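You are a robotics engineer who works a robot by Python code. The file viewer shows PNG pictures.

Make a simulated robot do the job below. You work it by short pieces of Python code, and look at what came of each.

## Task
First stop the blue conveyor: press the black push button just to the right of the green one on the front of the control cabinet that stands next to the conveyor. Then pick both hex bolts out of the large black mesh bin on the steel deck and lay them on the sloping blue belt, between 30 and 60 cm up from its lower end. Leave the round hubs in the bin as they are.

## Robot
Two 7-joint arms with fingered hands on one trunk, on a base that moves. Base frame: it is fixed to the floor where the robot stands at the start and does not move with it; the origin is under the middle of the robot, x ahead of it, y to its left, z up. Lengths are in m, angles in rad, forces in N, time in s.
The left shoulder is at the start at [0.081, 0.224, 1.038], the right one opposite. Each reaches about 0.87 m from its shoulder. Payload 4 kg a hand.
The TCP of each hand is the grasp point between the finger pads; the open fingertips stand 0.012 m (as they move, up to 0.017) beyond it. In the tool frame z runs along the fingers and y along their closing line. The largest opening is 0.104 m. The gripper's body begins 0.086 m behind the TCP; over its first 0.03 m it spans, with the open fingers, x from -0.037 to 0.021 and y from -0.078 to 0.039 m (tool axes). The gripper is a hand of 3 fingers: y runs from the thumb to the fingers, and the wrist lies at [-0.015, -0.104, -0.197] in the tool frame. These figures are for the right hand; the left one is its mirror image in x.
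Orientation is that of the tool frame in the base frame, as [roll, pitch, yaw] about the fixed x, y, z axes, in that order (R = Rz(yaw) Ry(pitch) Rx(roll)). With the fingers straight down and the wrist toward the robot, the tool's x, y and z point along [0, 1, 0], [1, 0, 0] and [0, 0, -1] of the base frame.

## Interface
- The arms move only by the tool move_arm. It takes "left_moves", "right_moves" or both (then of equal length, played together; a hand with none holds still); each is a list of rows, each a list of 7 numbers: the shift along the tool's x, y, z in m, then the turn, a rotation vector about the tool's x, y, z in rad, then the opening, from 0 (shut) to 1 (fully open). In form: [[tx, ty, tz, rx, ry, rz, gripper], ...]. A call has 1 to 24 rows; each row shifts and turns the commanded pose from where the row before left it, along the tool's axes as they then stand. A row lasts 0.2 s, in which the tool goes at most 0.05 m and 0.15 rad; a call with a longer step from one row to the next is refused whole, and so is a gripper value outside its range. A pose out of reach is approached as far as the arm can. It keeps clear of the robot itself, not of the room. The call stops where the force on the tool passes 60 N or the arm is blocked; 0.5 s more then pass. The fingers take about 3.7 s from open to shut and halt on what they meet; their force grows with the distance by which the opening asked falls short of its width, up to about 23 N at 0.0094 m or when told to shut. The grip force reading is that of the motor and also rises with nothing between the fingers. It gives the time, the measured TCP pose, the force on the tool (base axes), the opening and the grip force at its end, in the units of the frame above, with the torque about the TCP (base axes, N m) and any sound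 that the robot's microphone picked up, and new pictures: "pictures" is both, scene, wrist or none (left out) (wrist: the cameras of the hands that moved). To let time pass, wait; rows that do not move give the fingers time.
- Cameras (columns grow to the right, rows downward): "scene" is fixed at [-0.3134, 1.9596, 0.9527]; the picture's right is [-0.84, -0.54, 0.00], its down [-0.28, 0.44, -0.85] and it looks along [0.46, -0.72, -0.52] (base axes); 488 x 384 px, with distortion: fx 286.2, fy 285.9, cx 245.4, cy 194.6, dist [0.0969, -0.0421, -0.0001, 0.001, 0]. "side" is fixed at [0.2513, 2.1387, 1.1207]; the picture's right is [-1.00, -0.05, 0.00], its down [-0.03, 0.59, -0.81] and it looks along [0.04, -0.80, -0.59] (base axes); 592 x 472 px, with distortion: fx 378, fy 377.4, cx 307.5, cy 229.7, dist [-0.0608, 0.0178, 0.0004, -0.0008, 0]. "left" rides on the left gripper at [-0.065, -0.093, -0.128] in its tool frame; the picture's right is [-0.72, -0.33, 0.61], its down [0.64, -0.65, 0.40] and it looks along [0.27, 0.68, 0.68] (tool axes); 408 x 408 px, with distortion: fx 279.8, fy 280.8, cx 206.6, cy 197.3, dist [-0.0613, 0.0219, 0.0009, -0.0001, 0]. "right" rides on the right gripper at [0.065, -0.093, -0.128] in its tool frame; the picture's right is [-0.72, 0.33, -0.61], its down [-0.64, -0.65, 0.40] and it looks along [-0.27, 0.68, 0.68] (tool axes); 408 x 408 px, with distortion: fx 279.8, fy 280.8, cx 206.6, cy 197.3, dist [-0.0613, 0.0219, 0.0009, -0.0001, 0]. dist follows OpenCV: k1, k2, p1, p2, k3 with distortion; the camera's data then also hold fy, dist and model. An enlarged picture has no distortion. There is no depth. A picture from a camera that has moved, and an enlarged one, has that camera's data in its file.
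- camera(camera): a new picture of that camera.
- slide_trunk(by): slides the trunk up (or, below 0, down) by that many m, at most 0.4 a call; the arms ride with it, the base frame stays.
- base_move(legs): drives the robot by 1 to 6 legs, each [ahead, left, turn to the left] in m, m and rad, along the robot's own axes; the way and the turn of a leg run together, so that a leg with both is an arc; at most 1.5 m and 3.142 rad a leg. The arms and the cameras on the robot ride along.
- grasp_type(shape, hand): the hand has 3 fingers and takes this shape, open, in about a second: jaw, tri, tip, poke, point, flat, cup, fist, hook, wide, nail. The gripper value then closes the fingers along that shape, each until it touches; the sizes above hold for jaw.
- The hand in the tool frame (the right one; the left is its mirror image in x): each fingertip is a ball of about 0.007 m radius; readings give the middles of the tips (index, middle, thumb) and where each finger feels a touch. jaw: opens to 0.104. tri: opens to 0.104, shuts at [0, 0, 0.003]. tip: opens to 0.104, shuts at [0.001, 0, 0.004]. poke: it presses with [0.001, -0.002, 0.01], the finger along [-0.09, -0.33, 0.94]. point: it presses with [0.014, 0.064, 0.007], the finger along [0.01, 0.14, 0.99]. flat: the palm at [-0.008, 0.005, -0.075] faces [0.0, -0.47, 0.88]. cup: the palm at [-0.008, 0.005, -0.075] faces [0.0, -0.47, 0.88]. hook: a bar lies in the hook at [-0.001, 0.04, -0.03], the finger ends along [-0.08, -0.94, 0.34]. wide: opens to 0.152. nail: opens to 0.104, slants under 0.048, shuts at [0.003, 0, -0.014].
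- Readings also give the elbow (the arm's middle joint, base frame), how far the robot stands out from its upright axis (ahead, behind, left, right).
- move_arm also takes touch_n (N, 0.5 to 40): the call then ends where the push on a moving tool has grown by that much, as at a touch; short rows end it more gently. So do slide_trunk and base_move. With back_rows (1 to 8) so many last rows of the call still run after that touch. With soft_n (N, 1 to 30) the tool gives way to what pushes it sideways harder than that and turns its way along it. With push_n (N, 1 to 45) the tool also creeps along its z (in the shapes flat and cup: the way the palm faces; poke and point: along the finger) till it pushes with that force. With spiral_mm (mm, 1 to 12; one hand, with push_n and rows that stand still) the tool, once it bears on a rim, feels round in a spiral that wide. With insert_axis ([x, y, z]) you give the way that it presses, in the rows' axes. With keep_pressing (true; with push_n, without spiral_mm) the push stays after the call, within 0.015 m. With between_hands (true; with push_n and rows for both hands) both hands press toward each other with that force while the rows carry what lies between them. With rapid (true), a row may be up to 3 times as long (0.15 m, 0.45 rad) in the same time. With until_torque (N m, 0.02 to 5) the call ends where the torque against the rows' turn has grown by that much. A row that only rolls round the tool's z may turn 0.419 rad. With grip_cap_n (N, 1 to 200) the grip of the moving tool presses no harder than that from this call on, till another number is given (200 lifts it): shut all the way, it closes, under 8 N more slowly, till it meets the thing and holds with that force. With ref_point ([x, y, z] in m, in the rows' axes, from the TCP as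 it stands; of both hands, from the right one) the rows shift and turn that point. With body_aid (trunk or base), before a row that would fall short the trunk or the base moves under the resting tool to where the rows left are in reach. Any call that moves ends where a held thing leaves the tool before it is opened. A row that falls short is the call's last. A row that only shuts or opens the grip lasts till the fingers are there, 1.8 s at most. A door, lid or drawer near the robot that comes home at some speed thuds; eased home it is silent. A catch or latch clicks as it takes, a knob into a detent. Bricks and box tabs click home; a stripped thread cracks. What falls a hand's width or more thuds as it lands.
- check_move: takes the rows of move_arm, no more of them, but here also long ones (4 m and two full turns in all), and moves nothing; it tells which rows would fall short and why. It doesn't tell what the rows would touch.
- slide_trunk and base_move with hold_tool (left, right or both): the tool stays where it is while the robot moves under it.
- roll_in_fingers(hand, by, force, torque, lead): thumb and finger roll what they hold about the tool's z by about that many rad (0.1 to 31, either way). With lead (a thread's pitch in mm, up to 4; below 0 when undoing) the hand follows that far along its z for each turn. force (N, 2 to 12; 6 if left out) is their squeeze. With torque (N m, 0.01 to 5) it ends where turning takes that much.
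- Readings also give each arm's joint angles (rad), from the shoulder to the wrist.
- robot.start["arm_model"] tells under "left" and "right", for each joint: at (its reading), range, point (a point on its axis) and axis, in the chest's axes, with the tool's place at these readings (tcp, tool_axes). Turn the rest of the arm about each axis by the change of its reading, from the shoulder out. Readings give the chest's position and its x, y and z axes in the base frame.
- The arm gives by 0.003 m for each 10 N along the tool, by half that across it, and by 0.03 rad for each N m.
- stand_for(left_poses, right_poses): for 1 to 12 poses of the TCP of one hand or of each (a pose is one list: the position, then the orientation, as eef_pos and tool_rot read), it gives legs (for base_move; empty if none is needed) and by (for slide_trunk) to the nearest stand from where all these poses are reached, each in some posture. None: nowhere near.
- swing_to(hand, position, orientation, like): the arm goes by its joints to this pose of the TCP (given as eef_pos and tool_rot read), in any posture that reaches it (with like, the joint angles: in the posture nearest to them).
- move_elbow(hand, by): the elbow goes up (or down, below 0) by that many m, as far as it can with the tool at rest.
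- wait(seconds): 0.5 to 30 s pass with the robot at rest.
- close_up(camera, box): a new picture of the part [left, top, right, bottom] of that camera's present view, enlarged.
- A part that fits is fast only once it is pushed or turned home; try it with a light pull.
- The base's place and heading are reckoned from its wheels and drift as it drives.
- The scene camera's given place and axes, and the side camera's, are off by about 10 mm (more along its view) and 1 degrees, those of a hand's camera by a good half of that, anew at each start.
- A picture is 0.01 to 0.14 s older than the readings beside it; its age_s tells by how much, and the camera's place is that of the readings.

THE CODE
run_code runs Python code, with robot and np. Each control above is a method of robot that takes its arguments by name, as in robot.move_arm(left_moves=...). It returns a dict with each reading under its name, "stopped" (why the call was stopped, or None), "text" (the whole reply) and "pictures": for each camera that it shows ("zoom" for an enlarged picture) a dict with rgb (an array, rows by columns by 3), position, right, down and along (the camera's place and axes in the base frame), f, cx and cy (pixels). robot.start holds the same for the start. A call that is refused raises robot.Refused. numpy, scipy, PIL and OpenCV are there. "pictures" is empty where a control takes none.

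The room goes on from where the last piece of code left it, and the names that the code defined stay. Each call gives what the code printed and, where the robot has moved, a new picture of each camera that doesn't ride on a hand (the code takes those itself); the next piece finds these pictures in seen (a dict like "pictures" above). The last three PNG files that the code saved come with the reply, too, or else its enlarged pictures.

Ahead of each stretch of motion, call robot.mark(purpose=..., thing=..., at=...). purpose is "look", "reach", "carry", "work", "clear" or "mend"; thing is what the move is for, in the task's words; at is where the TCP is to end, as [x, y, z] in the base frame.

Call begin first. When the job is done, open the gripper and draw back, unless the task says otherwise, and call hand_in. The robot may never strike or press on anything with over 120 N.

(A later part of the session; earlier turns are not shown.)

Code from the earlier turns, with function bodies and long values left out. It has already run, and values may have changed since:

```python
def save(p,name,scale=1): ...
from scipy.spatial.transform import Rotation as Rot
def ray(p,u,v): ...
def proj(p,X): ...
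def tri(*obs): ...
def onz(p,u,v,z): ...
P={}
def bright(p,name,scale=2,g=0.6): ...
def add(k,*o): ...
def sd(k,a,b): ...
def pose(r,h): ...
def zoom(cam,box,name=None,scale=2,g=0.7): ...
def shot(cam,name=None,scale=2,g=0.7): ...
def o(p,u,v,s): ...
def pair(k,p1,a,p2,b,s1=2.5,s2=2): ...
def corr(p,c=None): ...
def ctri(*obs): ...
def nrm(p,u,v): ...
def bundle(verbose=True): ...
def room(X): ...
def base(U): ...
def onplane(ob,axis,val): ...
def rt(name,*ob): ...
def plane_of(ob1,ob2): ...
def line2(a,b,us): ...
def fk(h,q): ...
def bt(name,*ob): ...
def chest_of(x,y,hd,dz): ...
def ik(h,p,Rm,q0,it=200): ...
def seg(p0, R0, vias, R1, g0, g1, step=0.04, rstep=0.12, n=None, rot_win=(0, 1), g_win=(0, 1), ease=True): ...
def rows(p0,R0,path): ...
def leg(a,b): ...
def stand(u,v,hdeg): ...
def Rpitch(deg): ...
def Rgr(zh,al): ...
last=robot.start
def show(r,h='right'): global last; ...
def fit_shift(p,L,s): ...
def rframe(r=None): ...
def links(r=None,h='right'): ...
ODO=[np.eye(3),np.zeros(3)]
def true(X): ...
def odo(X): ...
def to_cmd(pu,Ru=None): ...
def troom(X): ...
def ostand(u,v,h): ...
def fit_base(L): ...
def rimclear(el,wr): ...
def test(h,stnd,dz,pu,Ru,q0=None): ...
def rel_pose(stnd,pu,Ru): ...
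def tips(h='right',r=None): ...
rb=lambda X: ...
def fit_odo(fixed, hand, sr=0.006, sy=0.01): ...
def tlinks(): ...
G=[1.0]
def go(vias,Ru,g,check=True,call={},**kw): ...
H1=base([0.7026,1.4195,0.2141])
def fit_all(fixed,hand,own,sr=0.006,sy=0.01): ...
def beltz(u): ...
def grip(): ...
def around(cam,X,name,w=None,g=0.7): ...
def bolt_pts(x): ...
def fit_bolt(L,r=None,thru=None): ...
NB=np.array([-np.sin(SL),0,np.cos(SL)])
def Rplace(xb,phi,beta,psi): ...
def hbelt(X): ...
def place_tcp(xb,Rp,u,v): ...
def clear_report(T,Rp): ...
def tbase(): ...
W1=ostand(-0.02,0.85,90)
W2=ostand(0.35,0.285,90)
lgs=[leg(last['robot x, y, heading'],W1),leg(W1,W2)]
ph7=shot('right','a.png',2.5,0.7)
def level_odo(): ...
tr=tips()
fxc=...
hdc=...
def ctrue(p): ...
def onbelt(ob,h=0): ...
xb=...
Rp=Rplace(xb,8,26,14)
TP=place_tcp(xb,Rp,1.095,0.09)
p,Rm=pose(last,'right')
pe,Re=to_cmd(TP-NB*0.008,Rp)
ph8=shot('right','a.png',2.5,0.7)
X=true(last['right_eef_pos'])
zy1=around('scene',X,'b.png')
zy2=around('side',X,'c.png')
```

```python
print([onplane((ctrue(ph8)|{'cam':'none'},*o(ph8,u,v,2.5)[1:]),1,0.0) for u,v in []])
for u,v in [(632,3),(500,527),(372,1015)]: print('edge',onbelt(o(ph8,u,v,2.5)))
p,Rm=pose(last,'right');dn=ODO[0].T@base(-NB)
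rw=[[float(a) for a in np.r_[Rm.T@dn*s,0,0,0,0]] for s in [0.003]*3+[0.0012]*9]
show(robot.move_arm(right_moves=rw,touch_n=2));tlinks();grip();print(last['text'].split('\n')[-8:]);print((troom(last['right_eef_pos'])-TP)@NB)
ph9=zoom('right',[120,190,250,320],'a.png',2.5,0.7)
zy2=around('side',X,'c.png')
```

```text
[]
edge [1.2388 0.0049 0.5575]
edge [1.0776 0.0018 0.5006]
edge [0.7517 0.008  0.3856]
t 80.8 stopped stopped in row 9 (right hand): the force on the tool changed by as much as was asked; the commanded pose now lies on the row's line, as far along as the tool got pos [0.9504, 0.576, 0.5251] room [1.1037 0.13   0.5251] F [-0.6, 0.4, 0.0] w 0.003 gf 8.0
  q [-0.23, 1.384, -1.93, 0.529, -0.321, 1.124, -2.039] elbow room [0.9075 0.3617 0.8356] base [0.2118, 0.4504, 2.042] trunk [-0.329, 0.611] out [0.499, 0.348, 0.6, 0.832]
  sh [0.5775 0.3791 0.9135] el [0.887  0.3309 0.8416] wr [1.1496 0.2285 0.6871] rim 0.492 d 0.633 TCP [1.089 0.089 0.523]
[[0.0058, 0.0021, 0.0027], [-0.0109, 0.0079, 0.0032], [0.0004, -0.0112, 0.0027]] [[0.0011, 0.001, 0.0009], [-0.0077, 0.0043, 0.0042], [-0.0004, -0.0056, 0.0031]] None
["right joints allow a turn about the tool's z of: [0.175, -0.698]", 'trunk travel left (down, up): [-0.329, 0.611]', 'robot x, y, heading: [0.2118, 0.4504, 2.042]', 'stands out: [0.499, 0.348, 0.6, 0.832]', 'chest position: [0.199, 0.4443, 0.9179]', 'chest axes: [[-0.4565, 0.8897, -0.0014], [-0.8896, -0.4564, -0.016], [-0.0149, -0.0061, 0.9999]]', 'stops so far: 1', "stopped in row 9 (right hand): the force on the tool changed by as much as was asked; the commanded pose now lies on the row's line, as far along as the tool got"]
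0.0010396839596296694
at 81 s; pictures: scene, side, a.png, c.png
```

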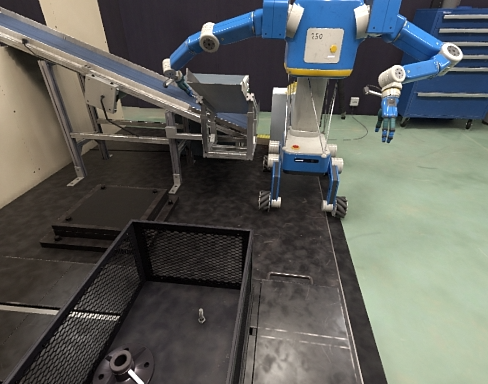

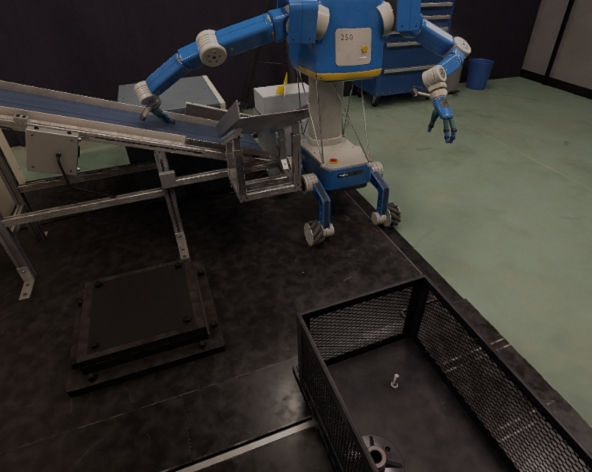

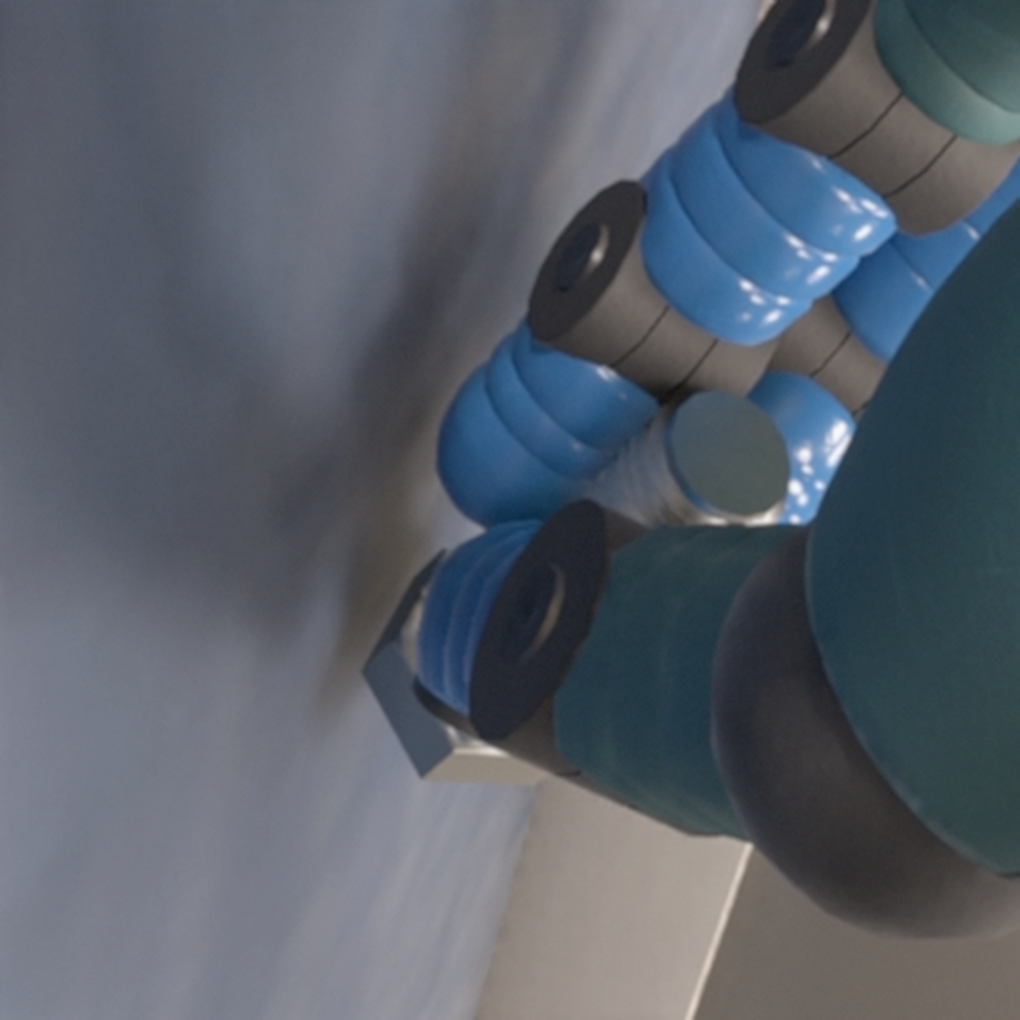

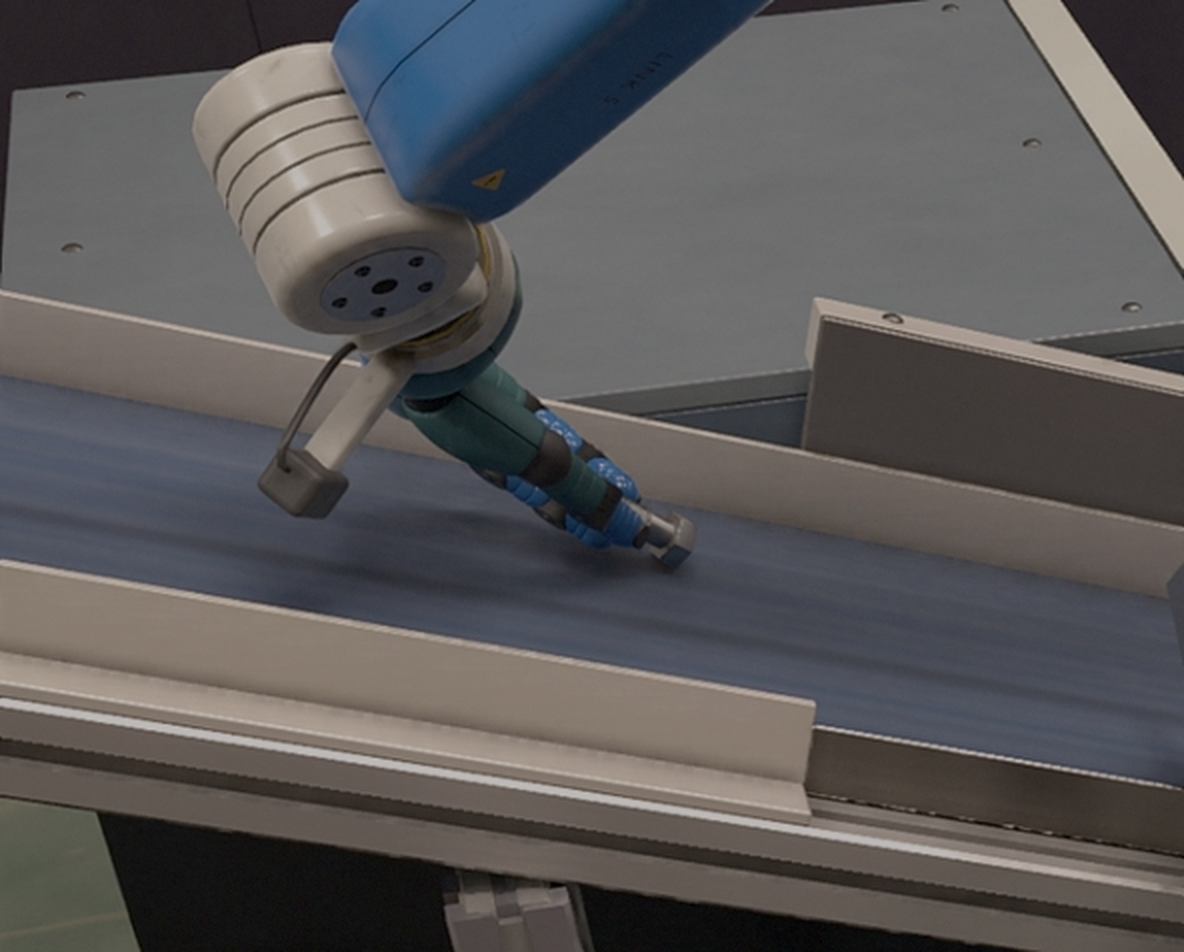

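```python
robot.mark(purpose='clear',thing='first hex bolt',at=[float(a) for a in to_cmd([1.03,0.25,0.845])])
show(robot.move_arm(right_moves=[[0,0,0,0,0,0,g] for g in (0.07,0.12,0.16,0.22,0.32)]));G[0]=0.32;grip();print(last['text'].split('\n')[-3:])
ph9=zoom('right',[80,160,280,360],'a.png',2.5,0.7)
zy2=around('side',X,'c.png')
```

```text
t 83.2 stopped None pos [0.9507, 0.5762, 0.5252] room [1.104  0.1301 0.5252] F [0.0, 0.4, 0.0] w 0.0336 gf 0.1
  q [-0.229, 1.384, -1.93, 0.529, -0.321, 1.122, -2.039] elbow room [0.9075 0.3617 0.8356] base [0.2118, 0.4504, 2.042] trunk [-0.329, 0.611] out [0.499, 0.348, 0.6, 0.832]
[[0.0064, 0.0222, 0.0036], [-0.0102, 0.023, 0.0043], [-0.001, -0.0232, 0.0028]] None None
['chest position: [0.1991, 0.4444, 0.9179]', 'chest axes: [[-0.4565, 0.8897, -0.0014], [-0.8896, -0.4564, -0.0159], [-0.0148, -0.006, 0.9999]]', 'stops so far: 1']
at 83 s; pictures: scene, side, a.png, c.png
```

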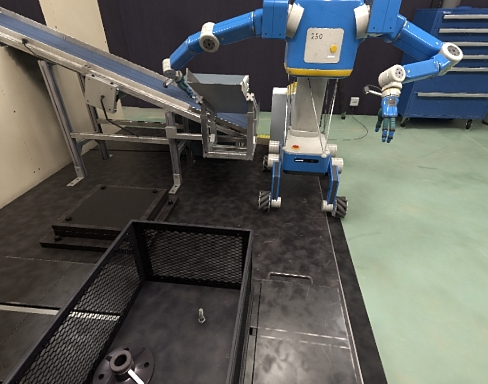

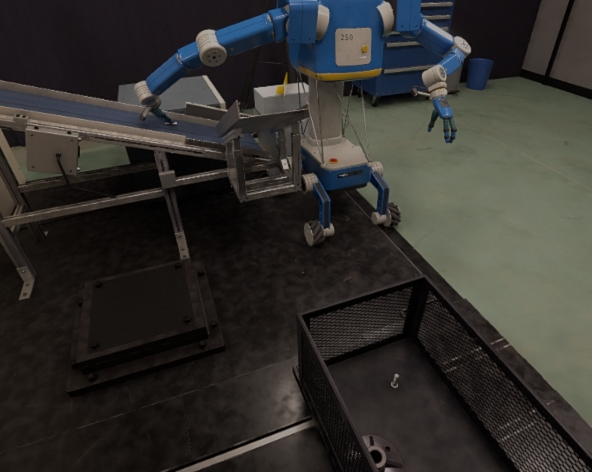

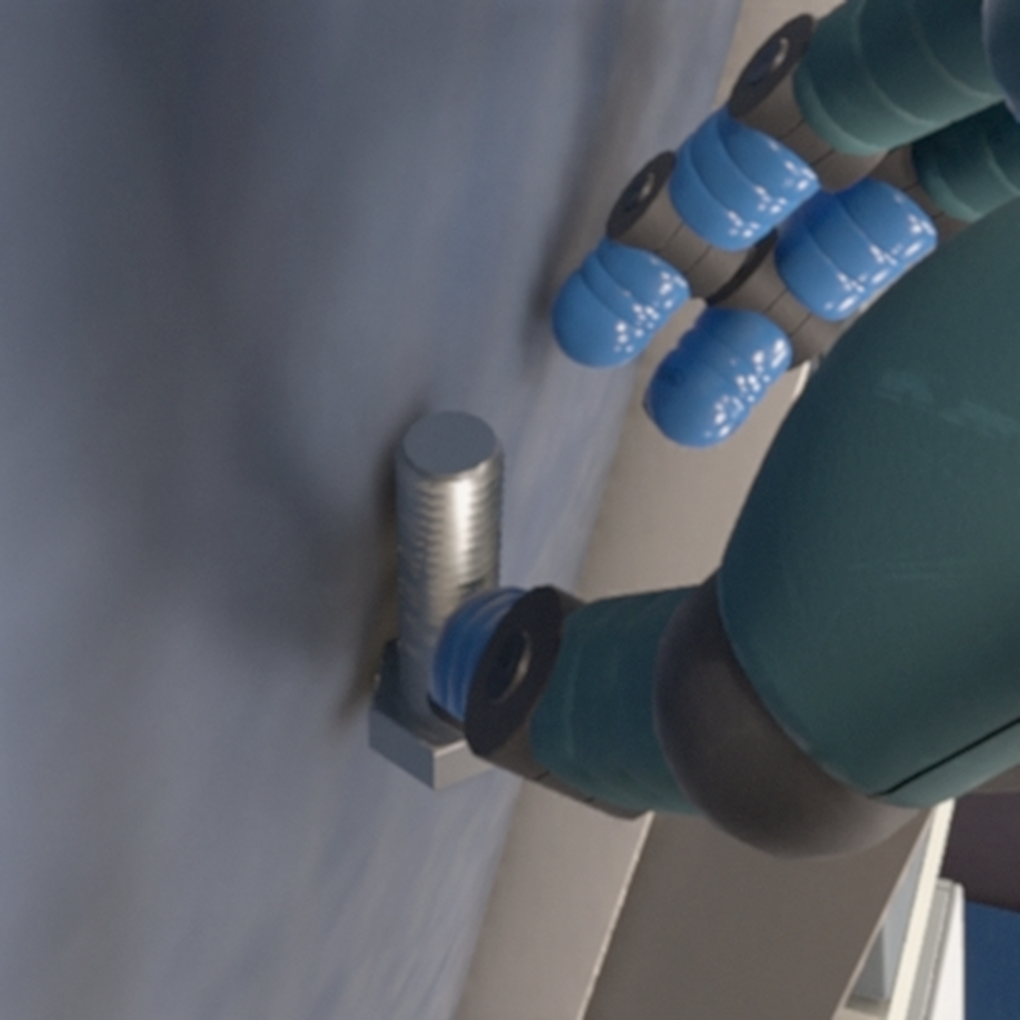

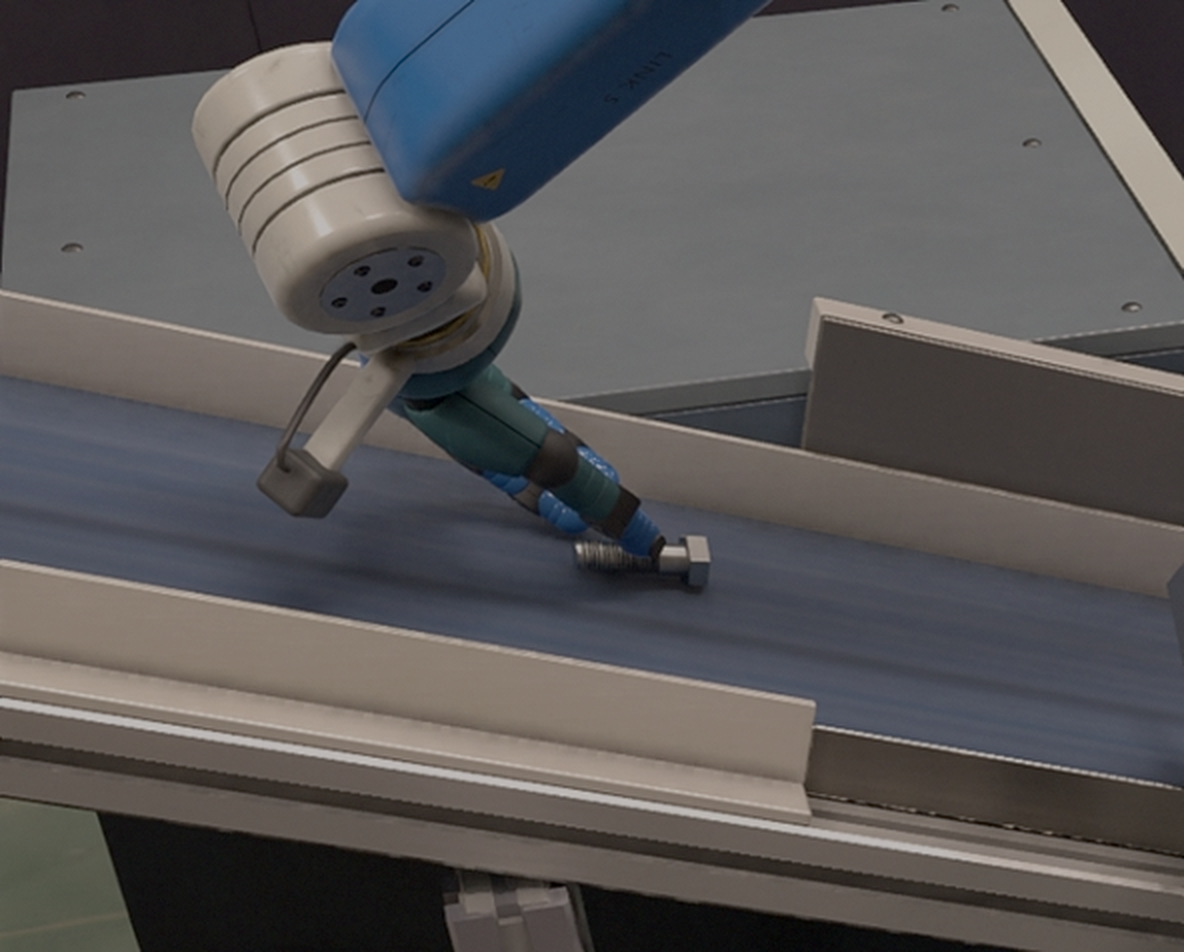

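```python
Rg1=Rgr(-32,12);GP1=np.array([-0.003,0,0.0035]);T1=np.array([0.7028,1.4194,0.2355])-Rg1@GP1
here=troom(last['right_eef_pos'])
robot.mark(purpose='clear',thing='first hex bolt',at=[float(a) for a in to_cmd([1.08,0.29,0.835])])
w=go([here+NB*0.13,[1.08,0.29,0.835]],Rg1,0.36,step=0.045,rstep=0.12,rot_win=(0.1,1));ODO_C=[a.copy() for a in ODO]
assert last['stopped'] is None
zk1=around('side',X,'b.png');zk0=around('scene',X,'c.png')
robot.mark(purpose='reach',thing='second hex bolt',at=[float(a) for a in to_cmd(T1)])
W1=ostand(-0.025,0.85,90);W2=ostand(-0.02,1.44,90)
lgs=[leg(last['robot x, y, heading'],W1),leg(W1,W2)];print(lgs)
show(robot.base_move(legs=lgs));tlinks();tbase()
ph=shot('right','a.png',2.5,0.7)
for b in (P['b1top'],H1,P['bin_r'],P['speck']): print(proj(corr(ph),odo(b))*2.5)
```

```text
t 86.9 stopped None pos [0.8515, 0.7498, 0.8362] room [1.0858 0.3292 0.8362] F [0.7, -0.4, 0.1] w 0.0379 gf 0.0
  q [-0.155, 2.491, -1.477, 1.457, -0.559, 1.325, -0.693] elbow room [0.8167 0.4342 1.1483] base [0.2118, 0.4504, 2.042] trunk [-0.329, 0.611] out [0.499, 0.347, 0.6, 0.814]
  sh [0.5809 0.3796 0.9147] el [0.7926 0.4113 1.1544] wr [1.086  0.4081 1.0232] rim 0.724 d 0.517 TCP [1.0793 0.2887 0.8341]
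[[0.5422995733156026, 0.39544408793052416, -0.005154804006691549], [0.5899999971360903, -0.005000337525065973, 0.0]]
t 93.5 stopped None pos [-0.0413, 1.6045, 0.8353] room [0.6278 1.4772 0.8353] F [-0.6, -0.6, 0.0] w 0.038 gf 0.1
  q [-0.15, 2.534, -1.484, 1.492, -0.557, 1.321, -0.695] elbow room [0.3454 1.5826 1.1587] base [-0.6868, 1.3058, 2.044] trunk [-0.329, 0.611] out [0.5, 0.345, 0.596, 0.814]
  sh [0.1758 1.5459 0.9078] el [0.3793 1.578  1.1544] wr [0.6726 1.5729 1.023 ] rim 0.575 d 0.511 TCP [0.6658 1.4535 0.834 ]
base true [-0.0465  1.4767 -0.0001] 90.4099712289406
[154.9258 856.4519]
[152.0722 863.4148]
[348.3407 645.8672]
[184.8246 404.8104]
at 94 s; pictures: scene, side, b.png, c.png, a.png
```

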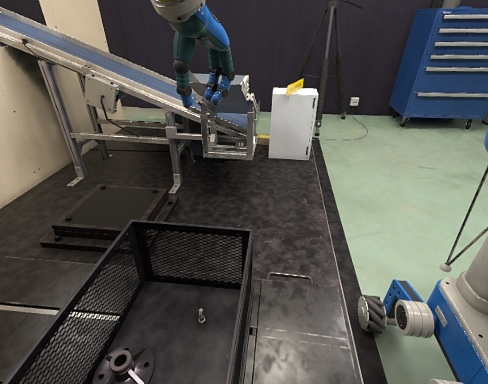

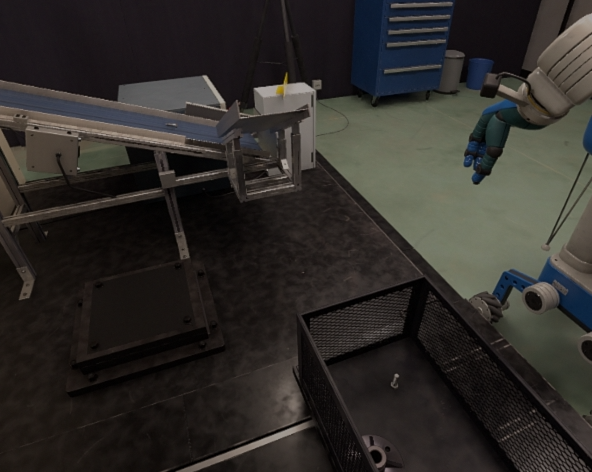

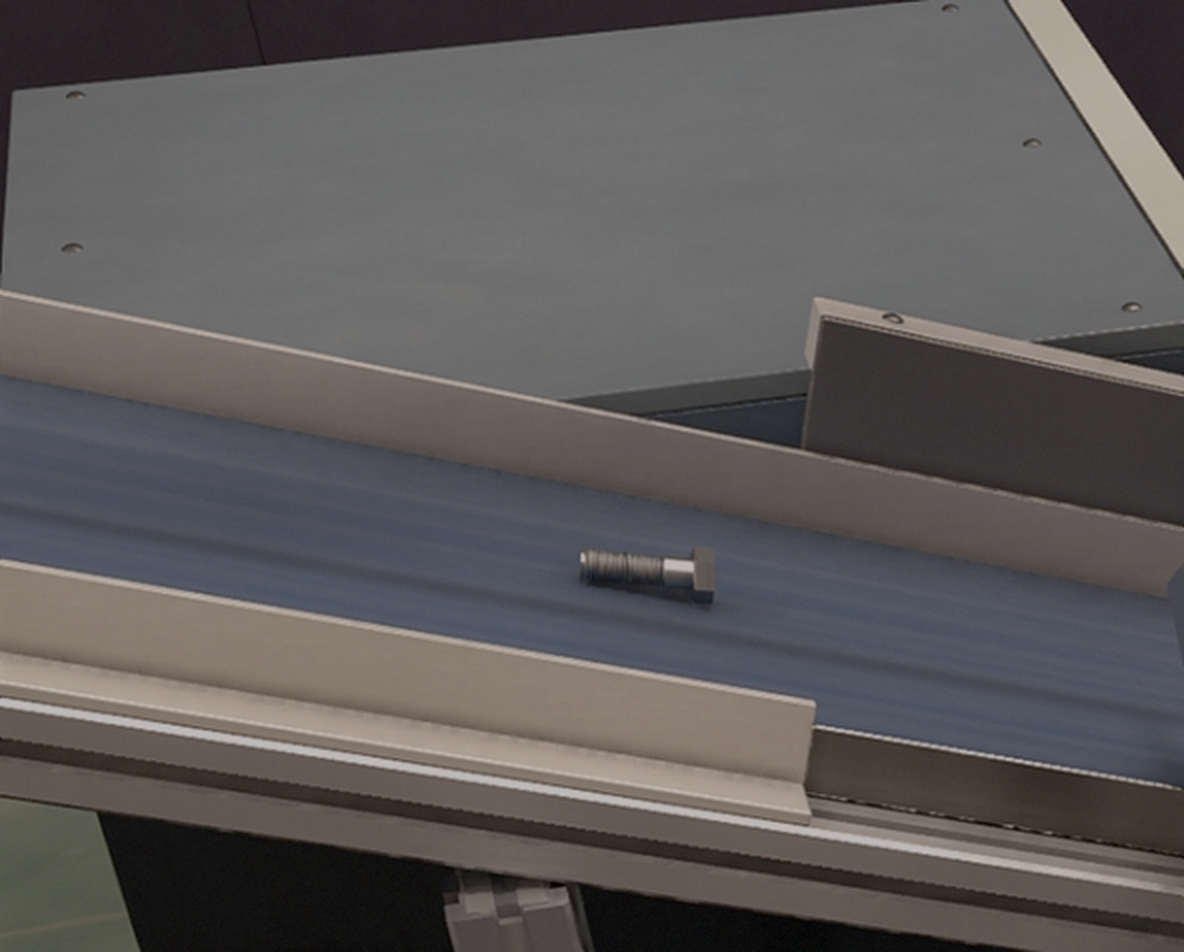

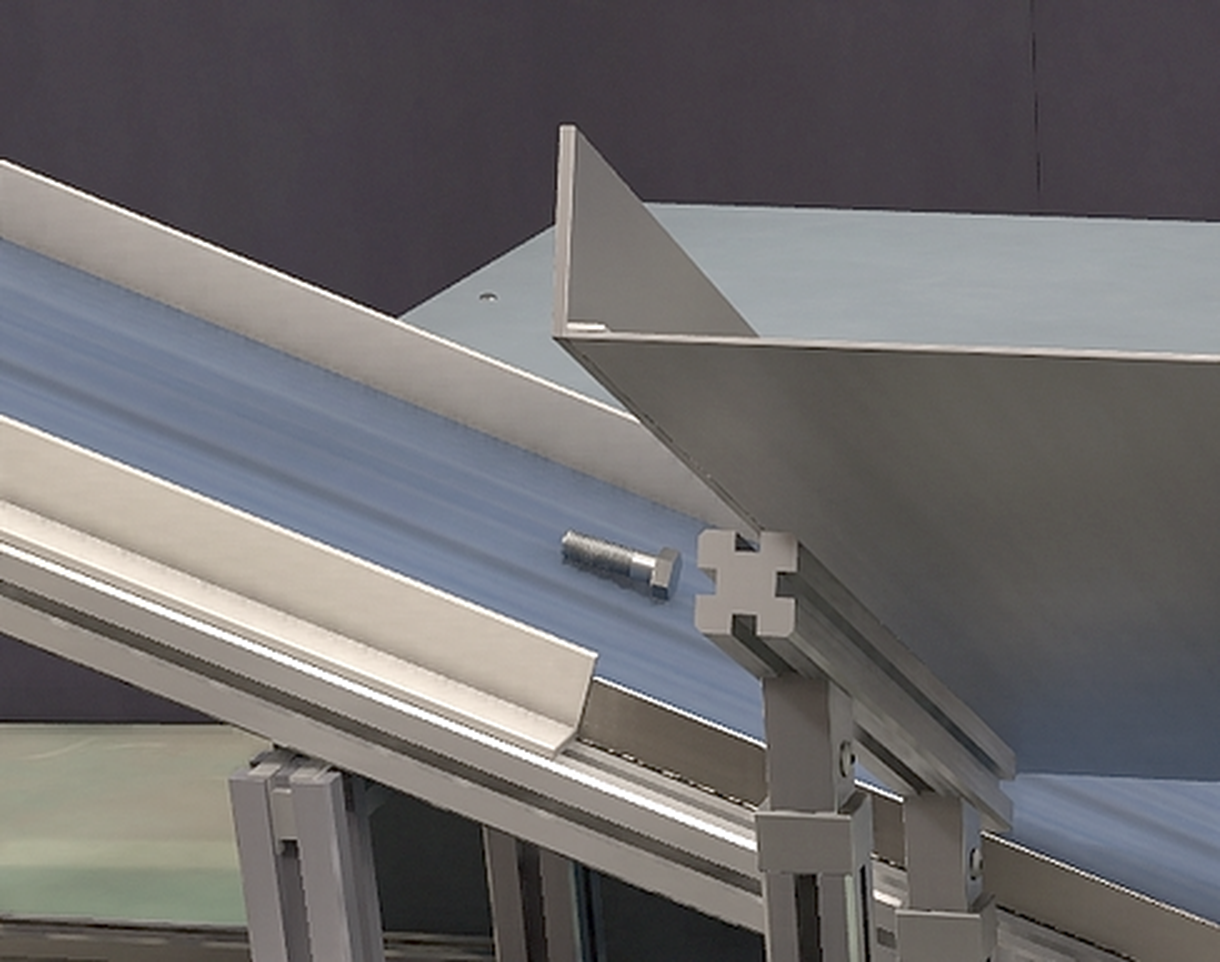

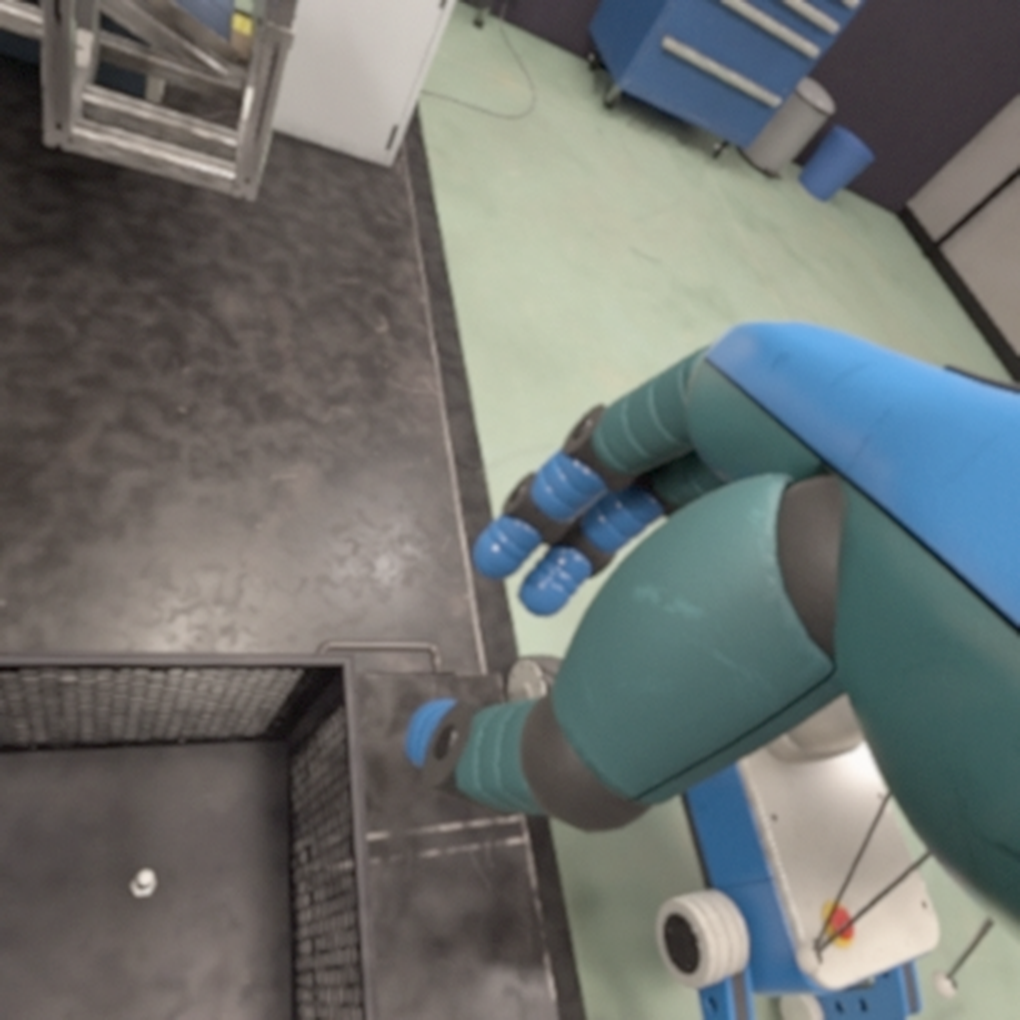

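```python
XB=X.copy()
zk2=around('side',XB,'a.png')
print(onbelt(o(zk1,583,565,2),0.005),onbelt(o(zk1,704,574,2),0.0085))
X=true(last['right_eef_pos'])
zy1=around('scene',X,'b.png');zy2=around('side',X,'c.png')
level_odo()
hd=[(P['b1top'],o(ph,147,876,2.5)),(P['bin_r'],o(ph,343,667,2.5)),(P['speck'],o(ph,183,410,2.5)),(P['prof_br'],o(ph,243,190,2.5)),(P['prof_bl'],o(ph,57,143,2.5))]
fit_odo([],hd,sr=0.004,sy=0.02);tbase();tlinks()
for t in tips(): print(proj(corr(zy1),true(t))*2.5,proj(corr(zy2),true(t))*2)
```

```text
[1.1017 0.1161 0.5144] [1.059  0.1111 0.5031]
shift [-0.0072 -0.0162 -0.003 ] rot [ 0.0814 -0.0209  0.0587] res [0.4 0.6 0.5 0.8 0.5] TCP [0.6586 1.4373 0.8323]
base true [-0.052   1.461  -0.0032] 90.46869722522867
  sh [0.1683 1.5291 0.9053] el [0.3713 1.5611 1.1523] wr [0.6649 1.5565 1.0215] rim 0.573 d 0.511 TCP [0.6586 1.4373 0.8323]
[839.7502 440.8761] [463.0249 365.6954]
[956.6882 505.1535] [581.1616 400.8356]
[537.77   540.3178] [566.9515 540.2703]
at 94 s; pictures: a.png, b.png, c.png
```

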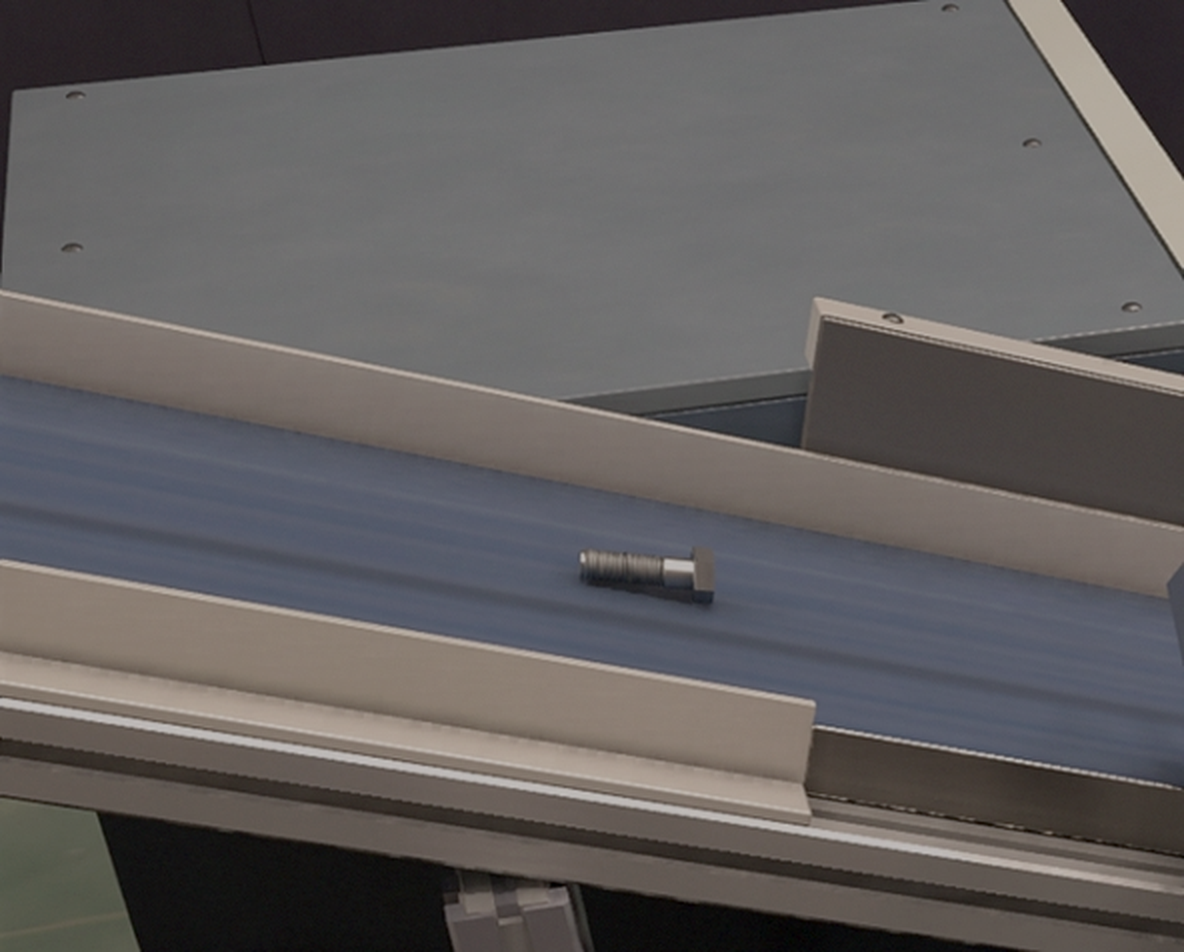

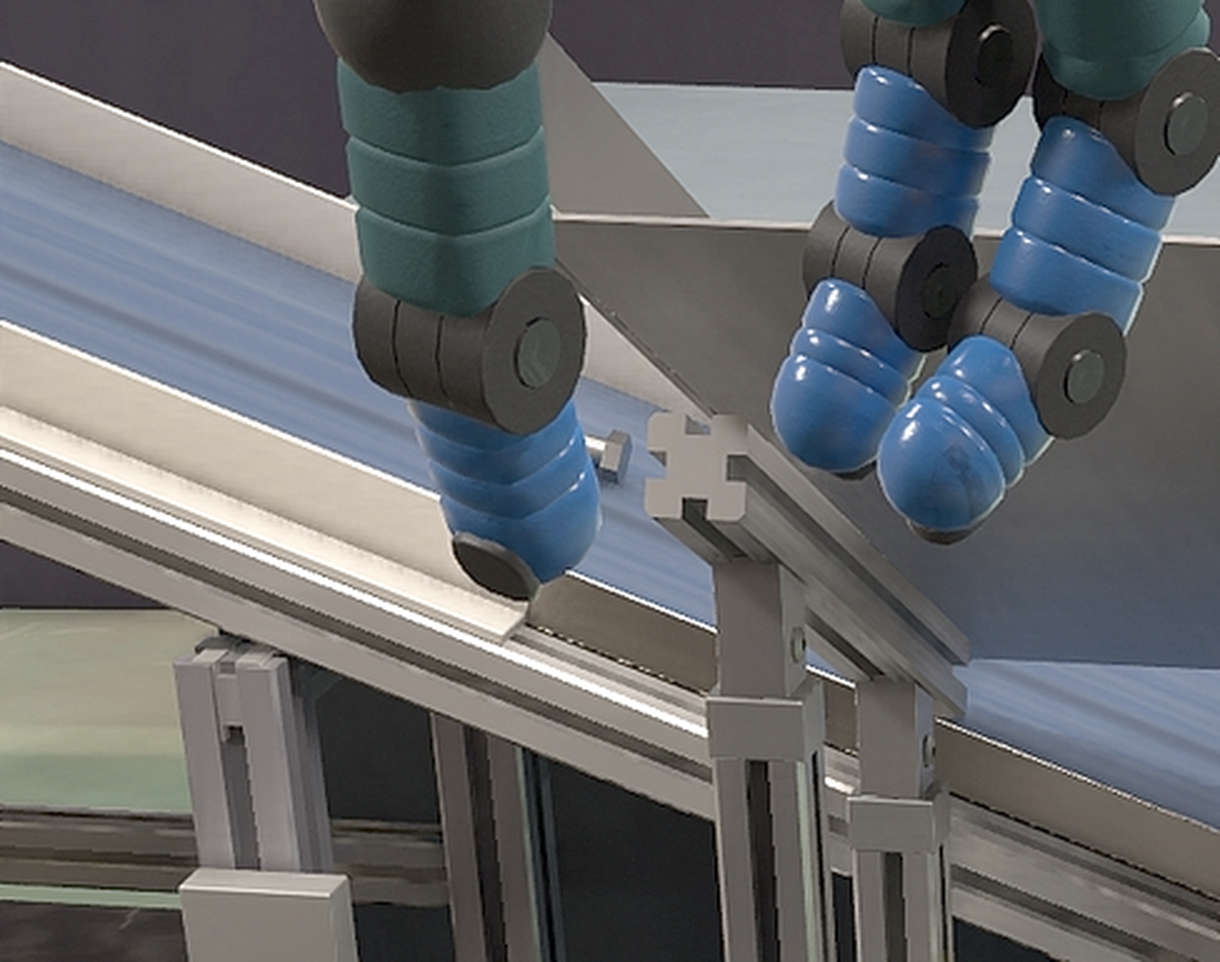

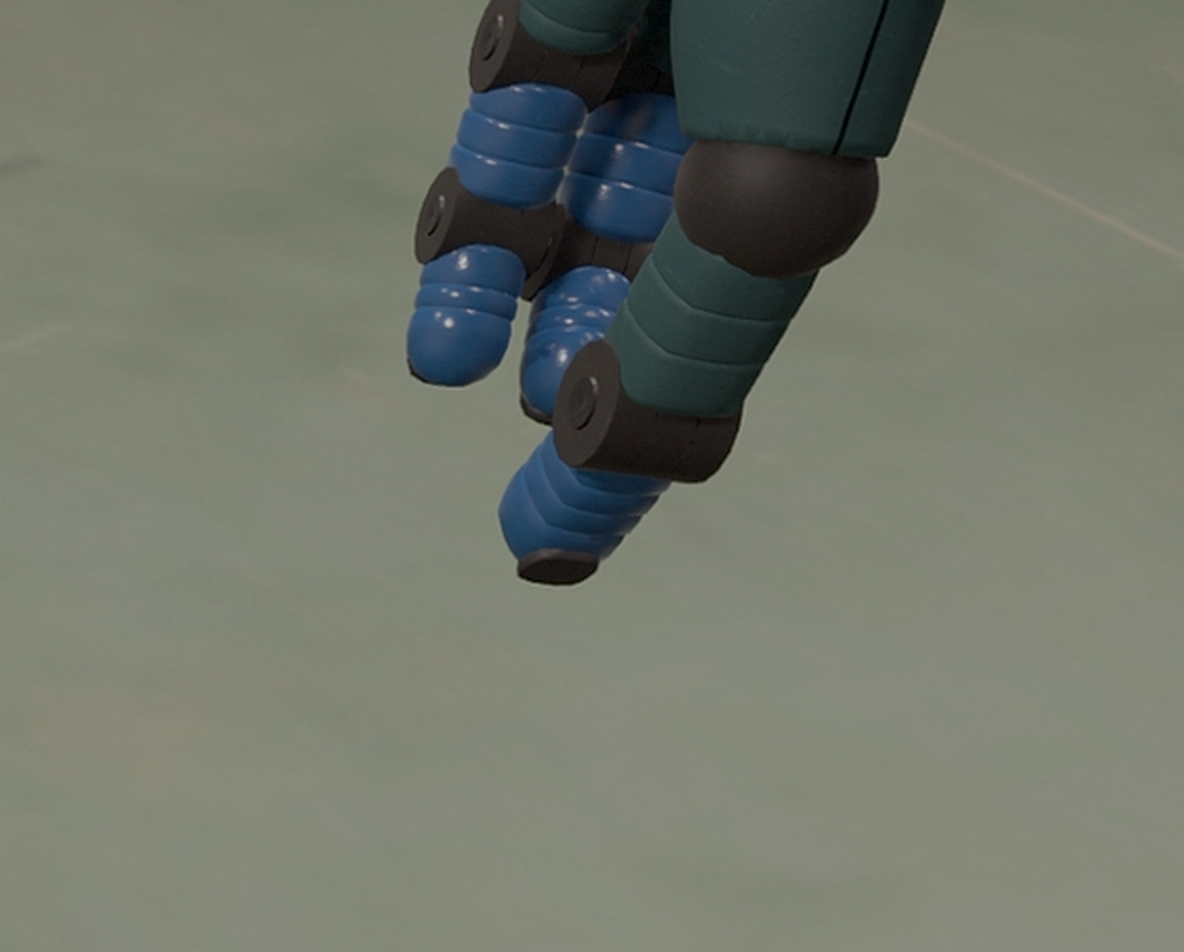

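```python
tr=tips()
fx=[(tr[0],o(zy1,835,408,2.5)),(tr[1],o(zy1,941,468,2.5)),(tr[2],o(zy1,525,510,2.5)),(tr[0],o(zy2,458,337,2)),(tr[2],o(zy2,557,513,2))]
fit_odo(fx,hd,sr=0.004,sy=0.02)
robot.mark(purpose='reach',thing='second hex bolt',at=[float(a) for a in to_cmd(T1)])
w=go([T1+[0,0,0.40],T1+[0,0,0.27]],Rg1,0.36,step=0.045)
assert last['stopped'] is None
ph1=shot('right','b.png',2.5,0.7);print(proj(corr(ph1),odo(P['b1top']))*2.5,proj(corr(ph1),odo(P['bin_r']))*2.5)
rc=rimclear(w[3]-[0,0,0.22],w[5]-[0,0,0.22]);print(rc);assert rc>0.08
show(robot.slide_trunk(by=-0.22));tlinks()
ph2=zoom('right',[80,170,260,350],'a.png',2.5,0.7)
zy2=around('side',P['b1top'],'c.png')
for b in (P['b1top'],H1): print(proj(corr(ph2),odo(b))*2.5)
for t in tips(): print(proj(corr(zy2),true(t))*2,proj(corr(ph2),t)*2.5)
```

```text
shift [ 0.0014 -0.0013  0.0036] rot [ 0.1724  0.0291 -0.0907] res [0.6 0.7 0.8 0.7 0.3 0.4 0.2 0.5 0.9 0.4] TCP [0.66   1.4359 0.8359]
t 96.7 stopped None pos [0.0073, 1.6064, 0.5128] room [0.6728 1.4587 0.5128] F [0.2, -0.2, -0.2] w 0.038 gf 0.0
  q [-0.175, 1.712, -1.325, 1.061, -0.84, 1.079, -0.374] elbow room [0.4626 1.5557 0.9308] base [-0.6816, 1.3006, 2.042] trunk [-0.329, 0.611] out [0.499, 0.345, 0.595, 0.858]
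  sh [0.1677 1.527  0.9121] el [0.4883 1.5217 0.9341] wr [0.7111 1.5358 0.7029] rim 0.280 d 0.582 TCP [0.7042 1.4172 0.5133]
[274.2942 826.9193] [625.8889 461.0597]
0.11236842888254721
t 100.0 stopped None pos [0.0063, 1.6061, 0.2904] room [0.6718 1.4589 0.2904] F [-0.2, -0.8, -0.4] w 0.038 gf 0.1
  q [-0.164, 1.716, -1.34, 1.068, -0.836, 1.073, -0.372] elbow room [0.4636 1.5545 0.7089] base [-0.6816, 1.3006, 2.042] trunk [-0.109, 0.831] out [0.499, 0.345, 0.595, 0.858]
  sh [0.1672 1.5278 0.6896] el [0.4877 1.5232 0.7127] wr [0.7097 1.5367 0.4807] rim 0.110 d 0.581 TCP [0.7031 1.4184 0.291 ]
[525.0455 598.0421]
[424.7762 689.8466]
[579.2305 276.8518] [658.5848 307.0521]
[659.9341 298.2543] [761.3832 390.5969]
[610.8143 495.4721] [534.2595 701.6893]
at 100 s; pictures: scene, side, b.png, a.png, c.png
```

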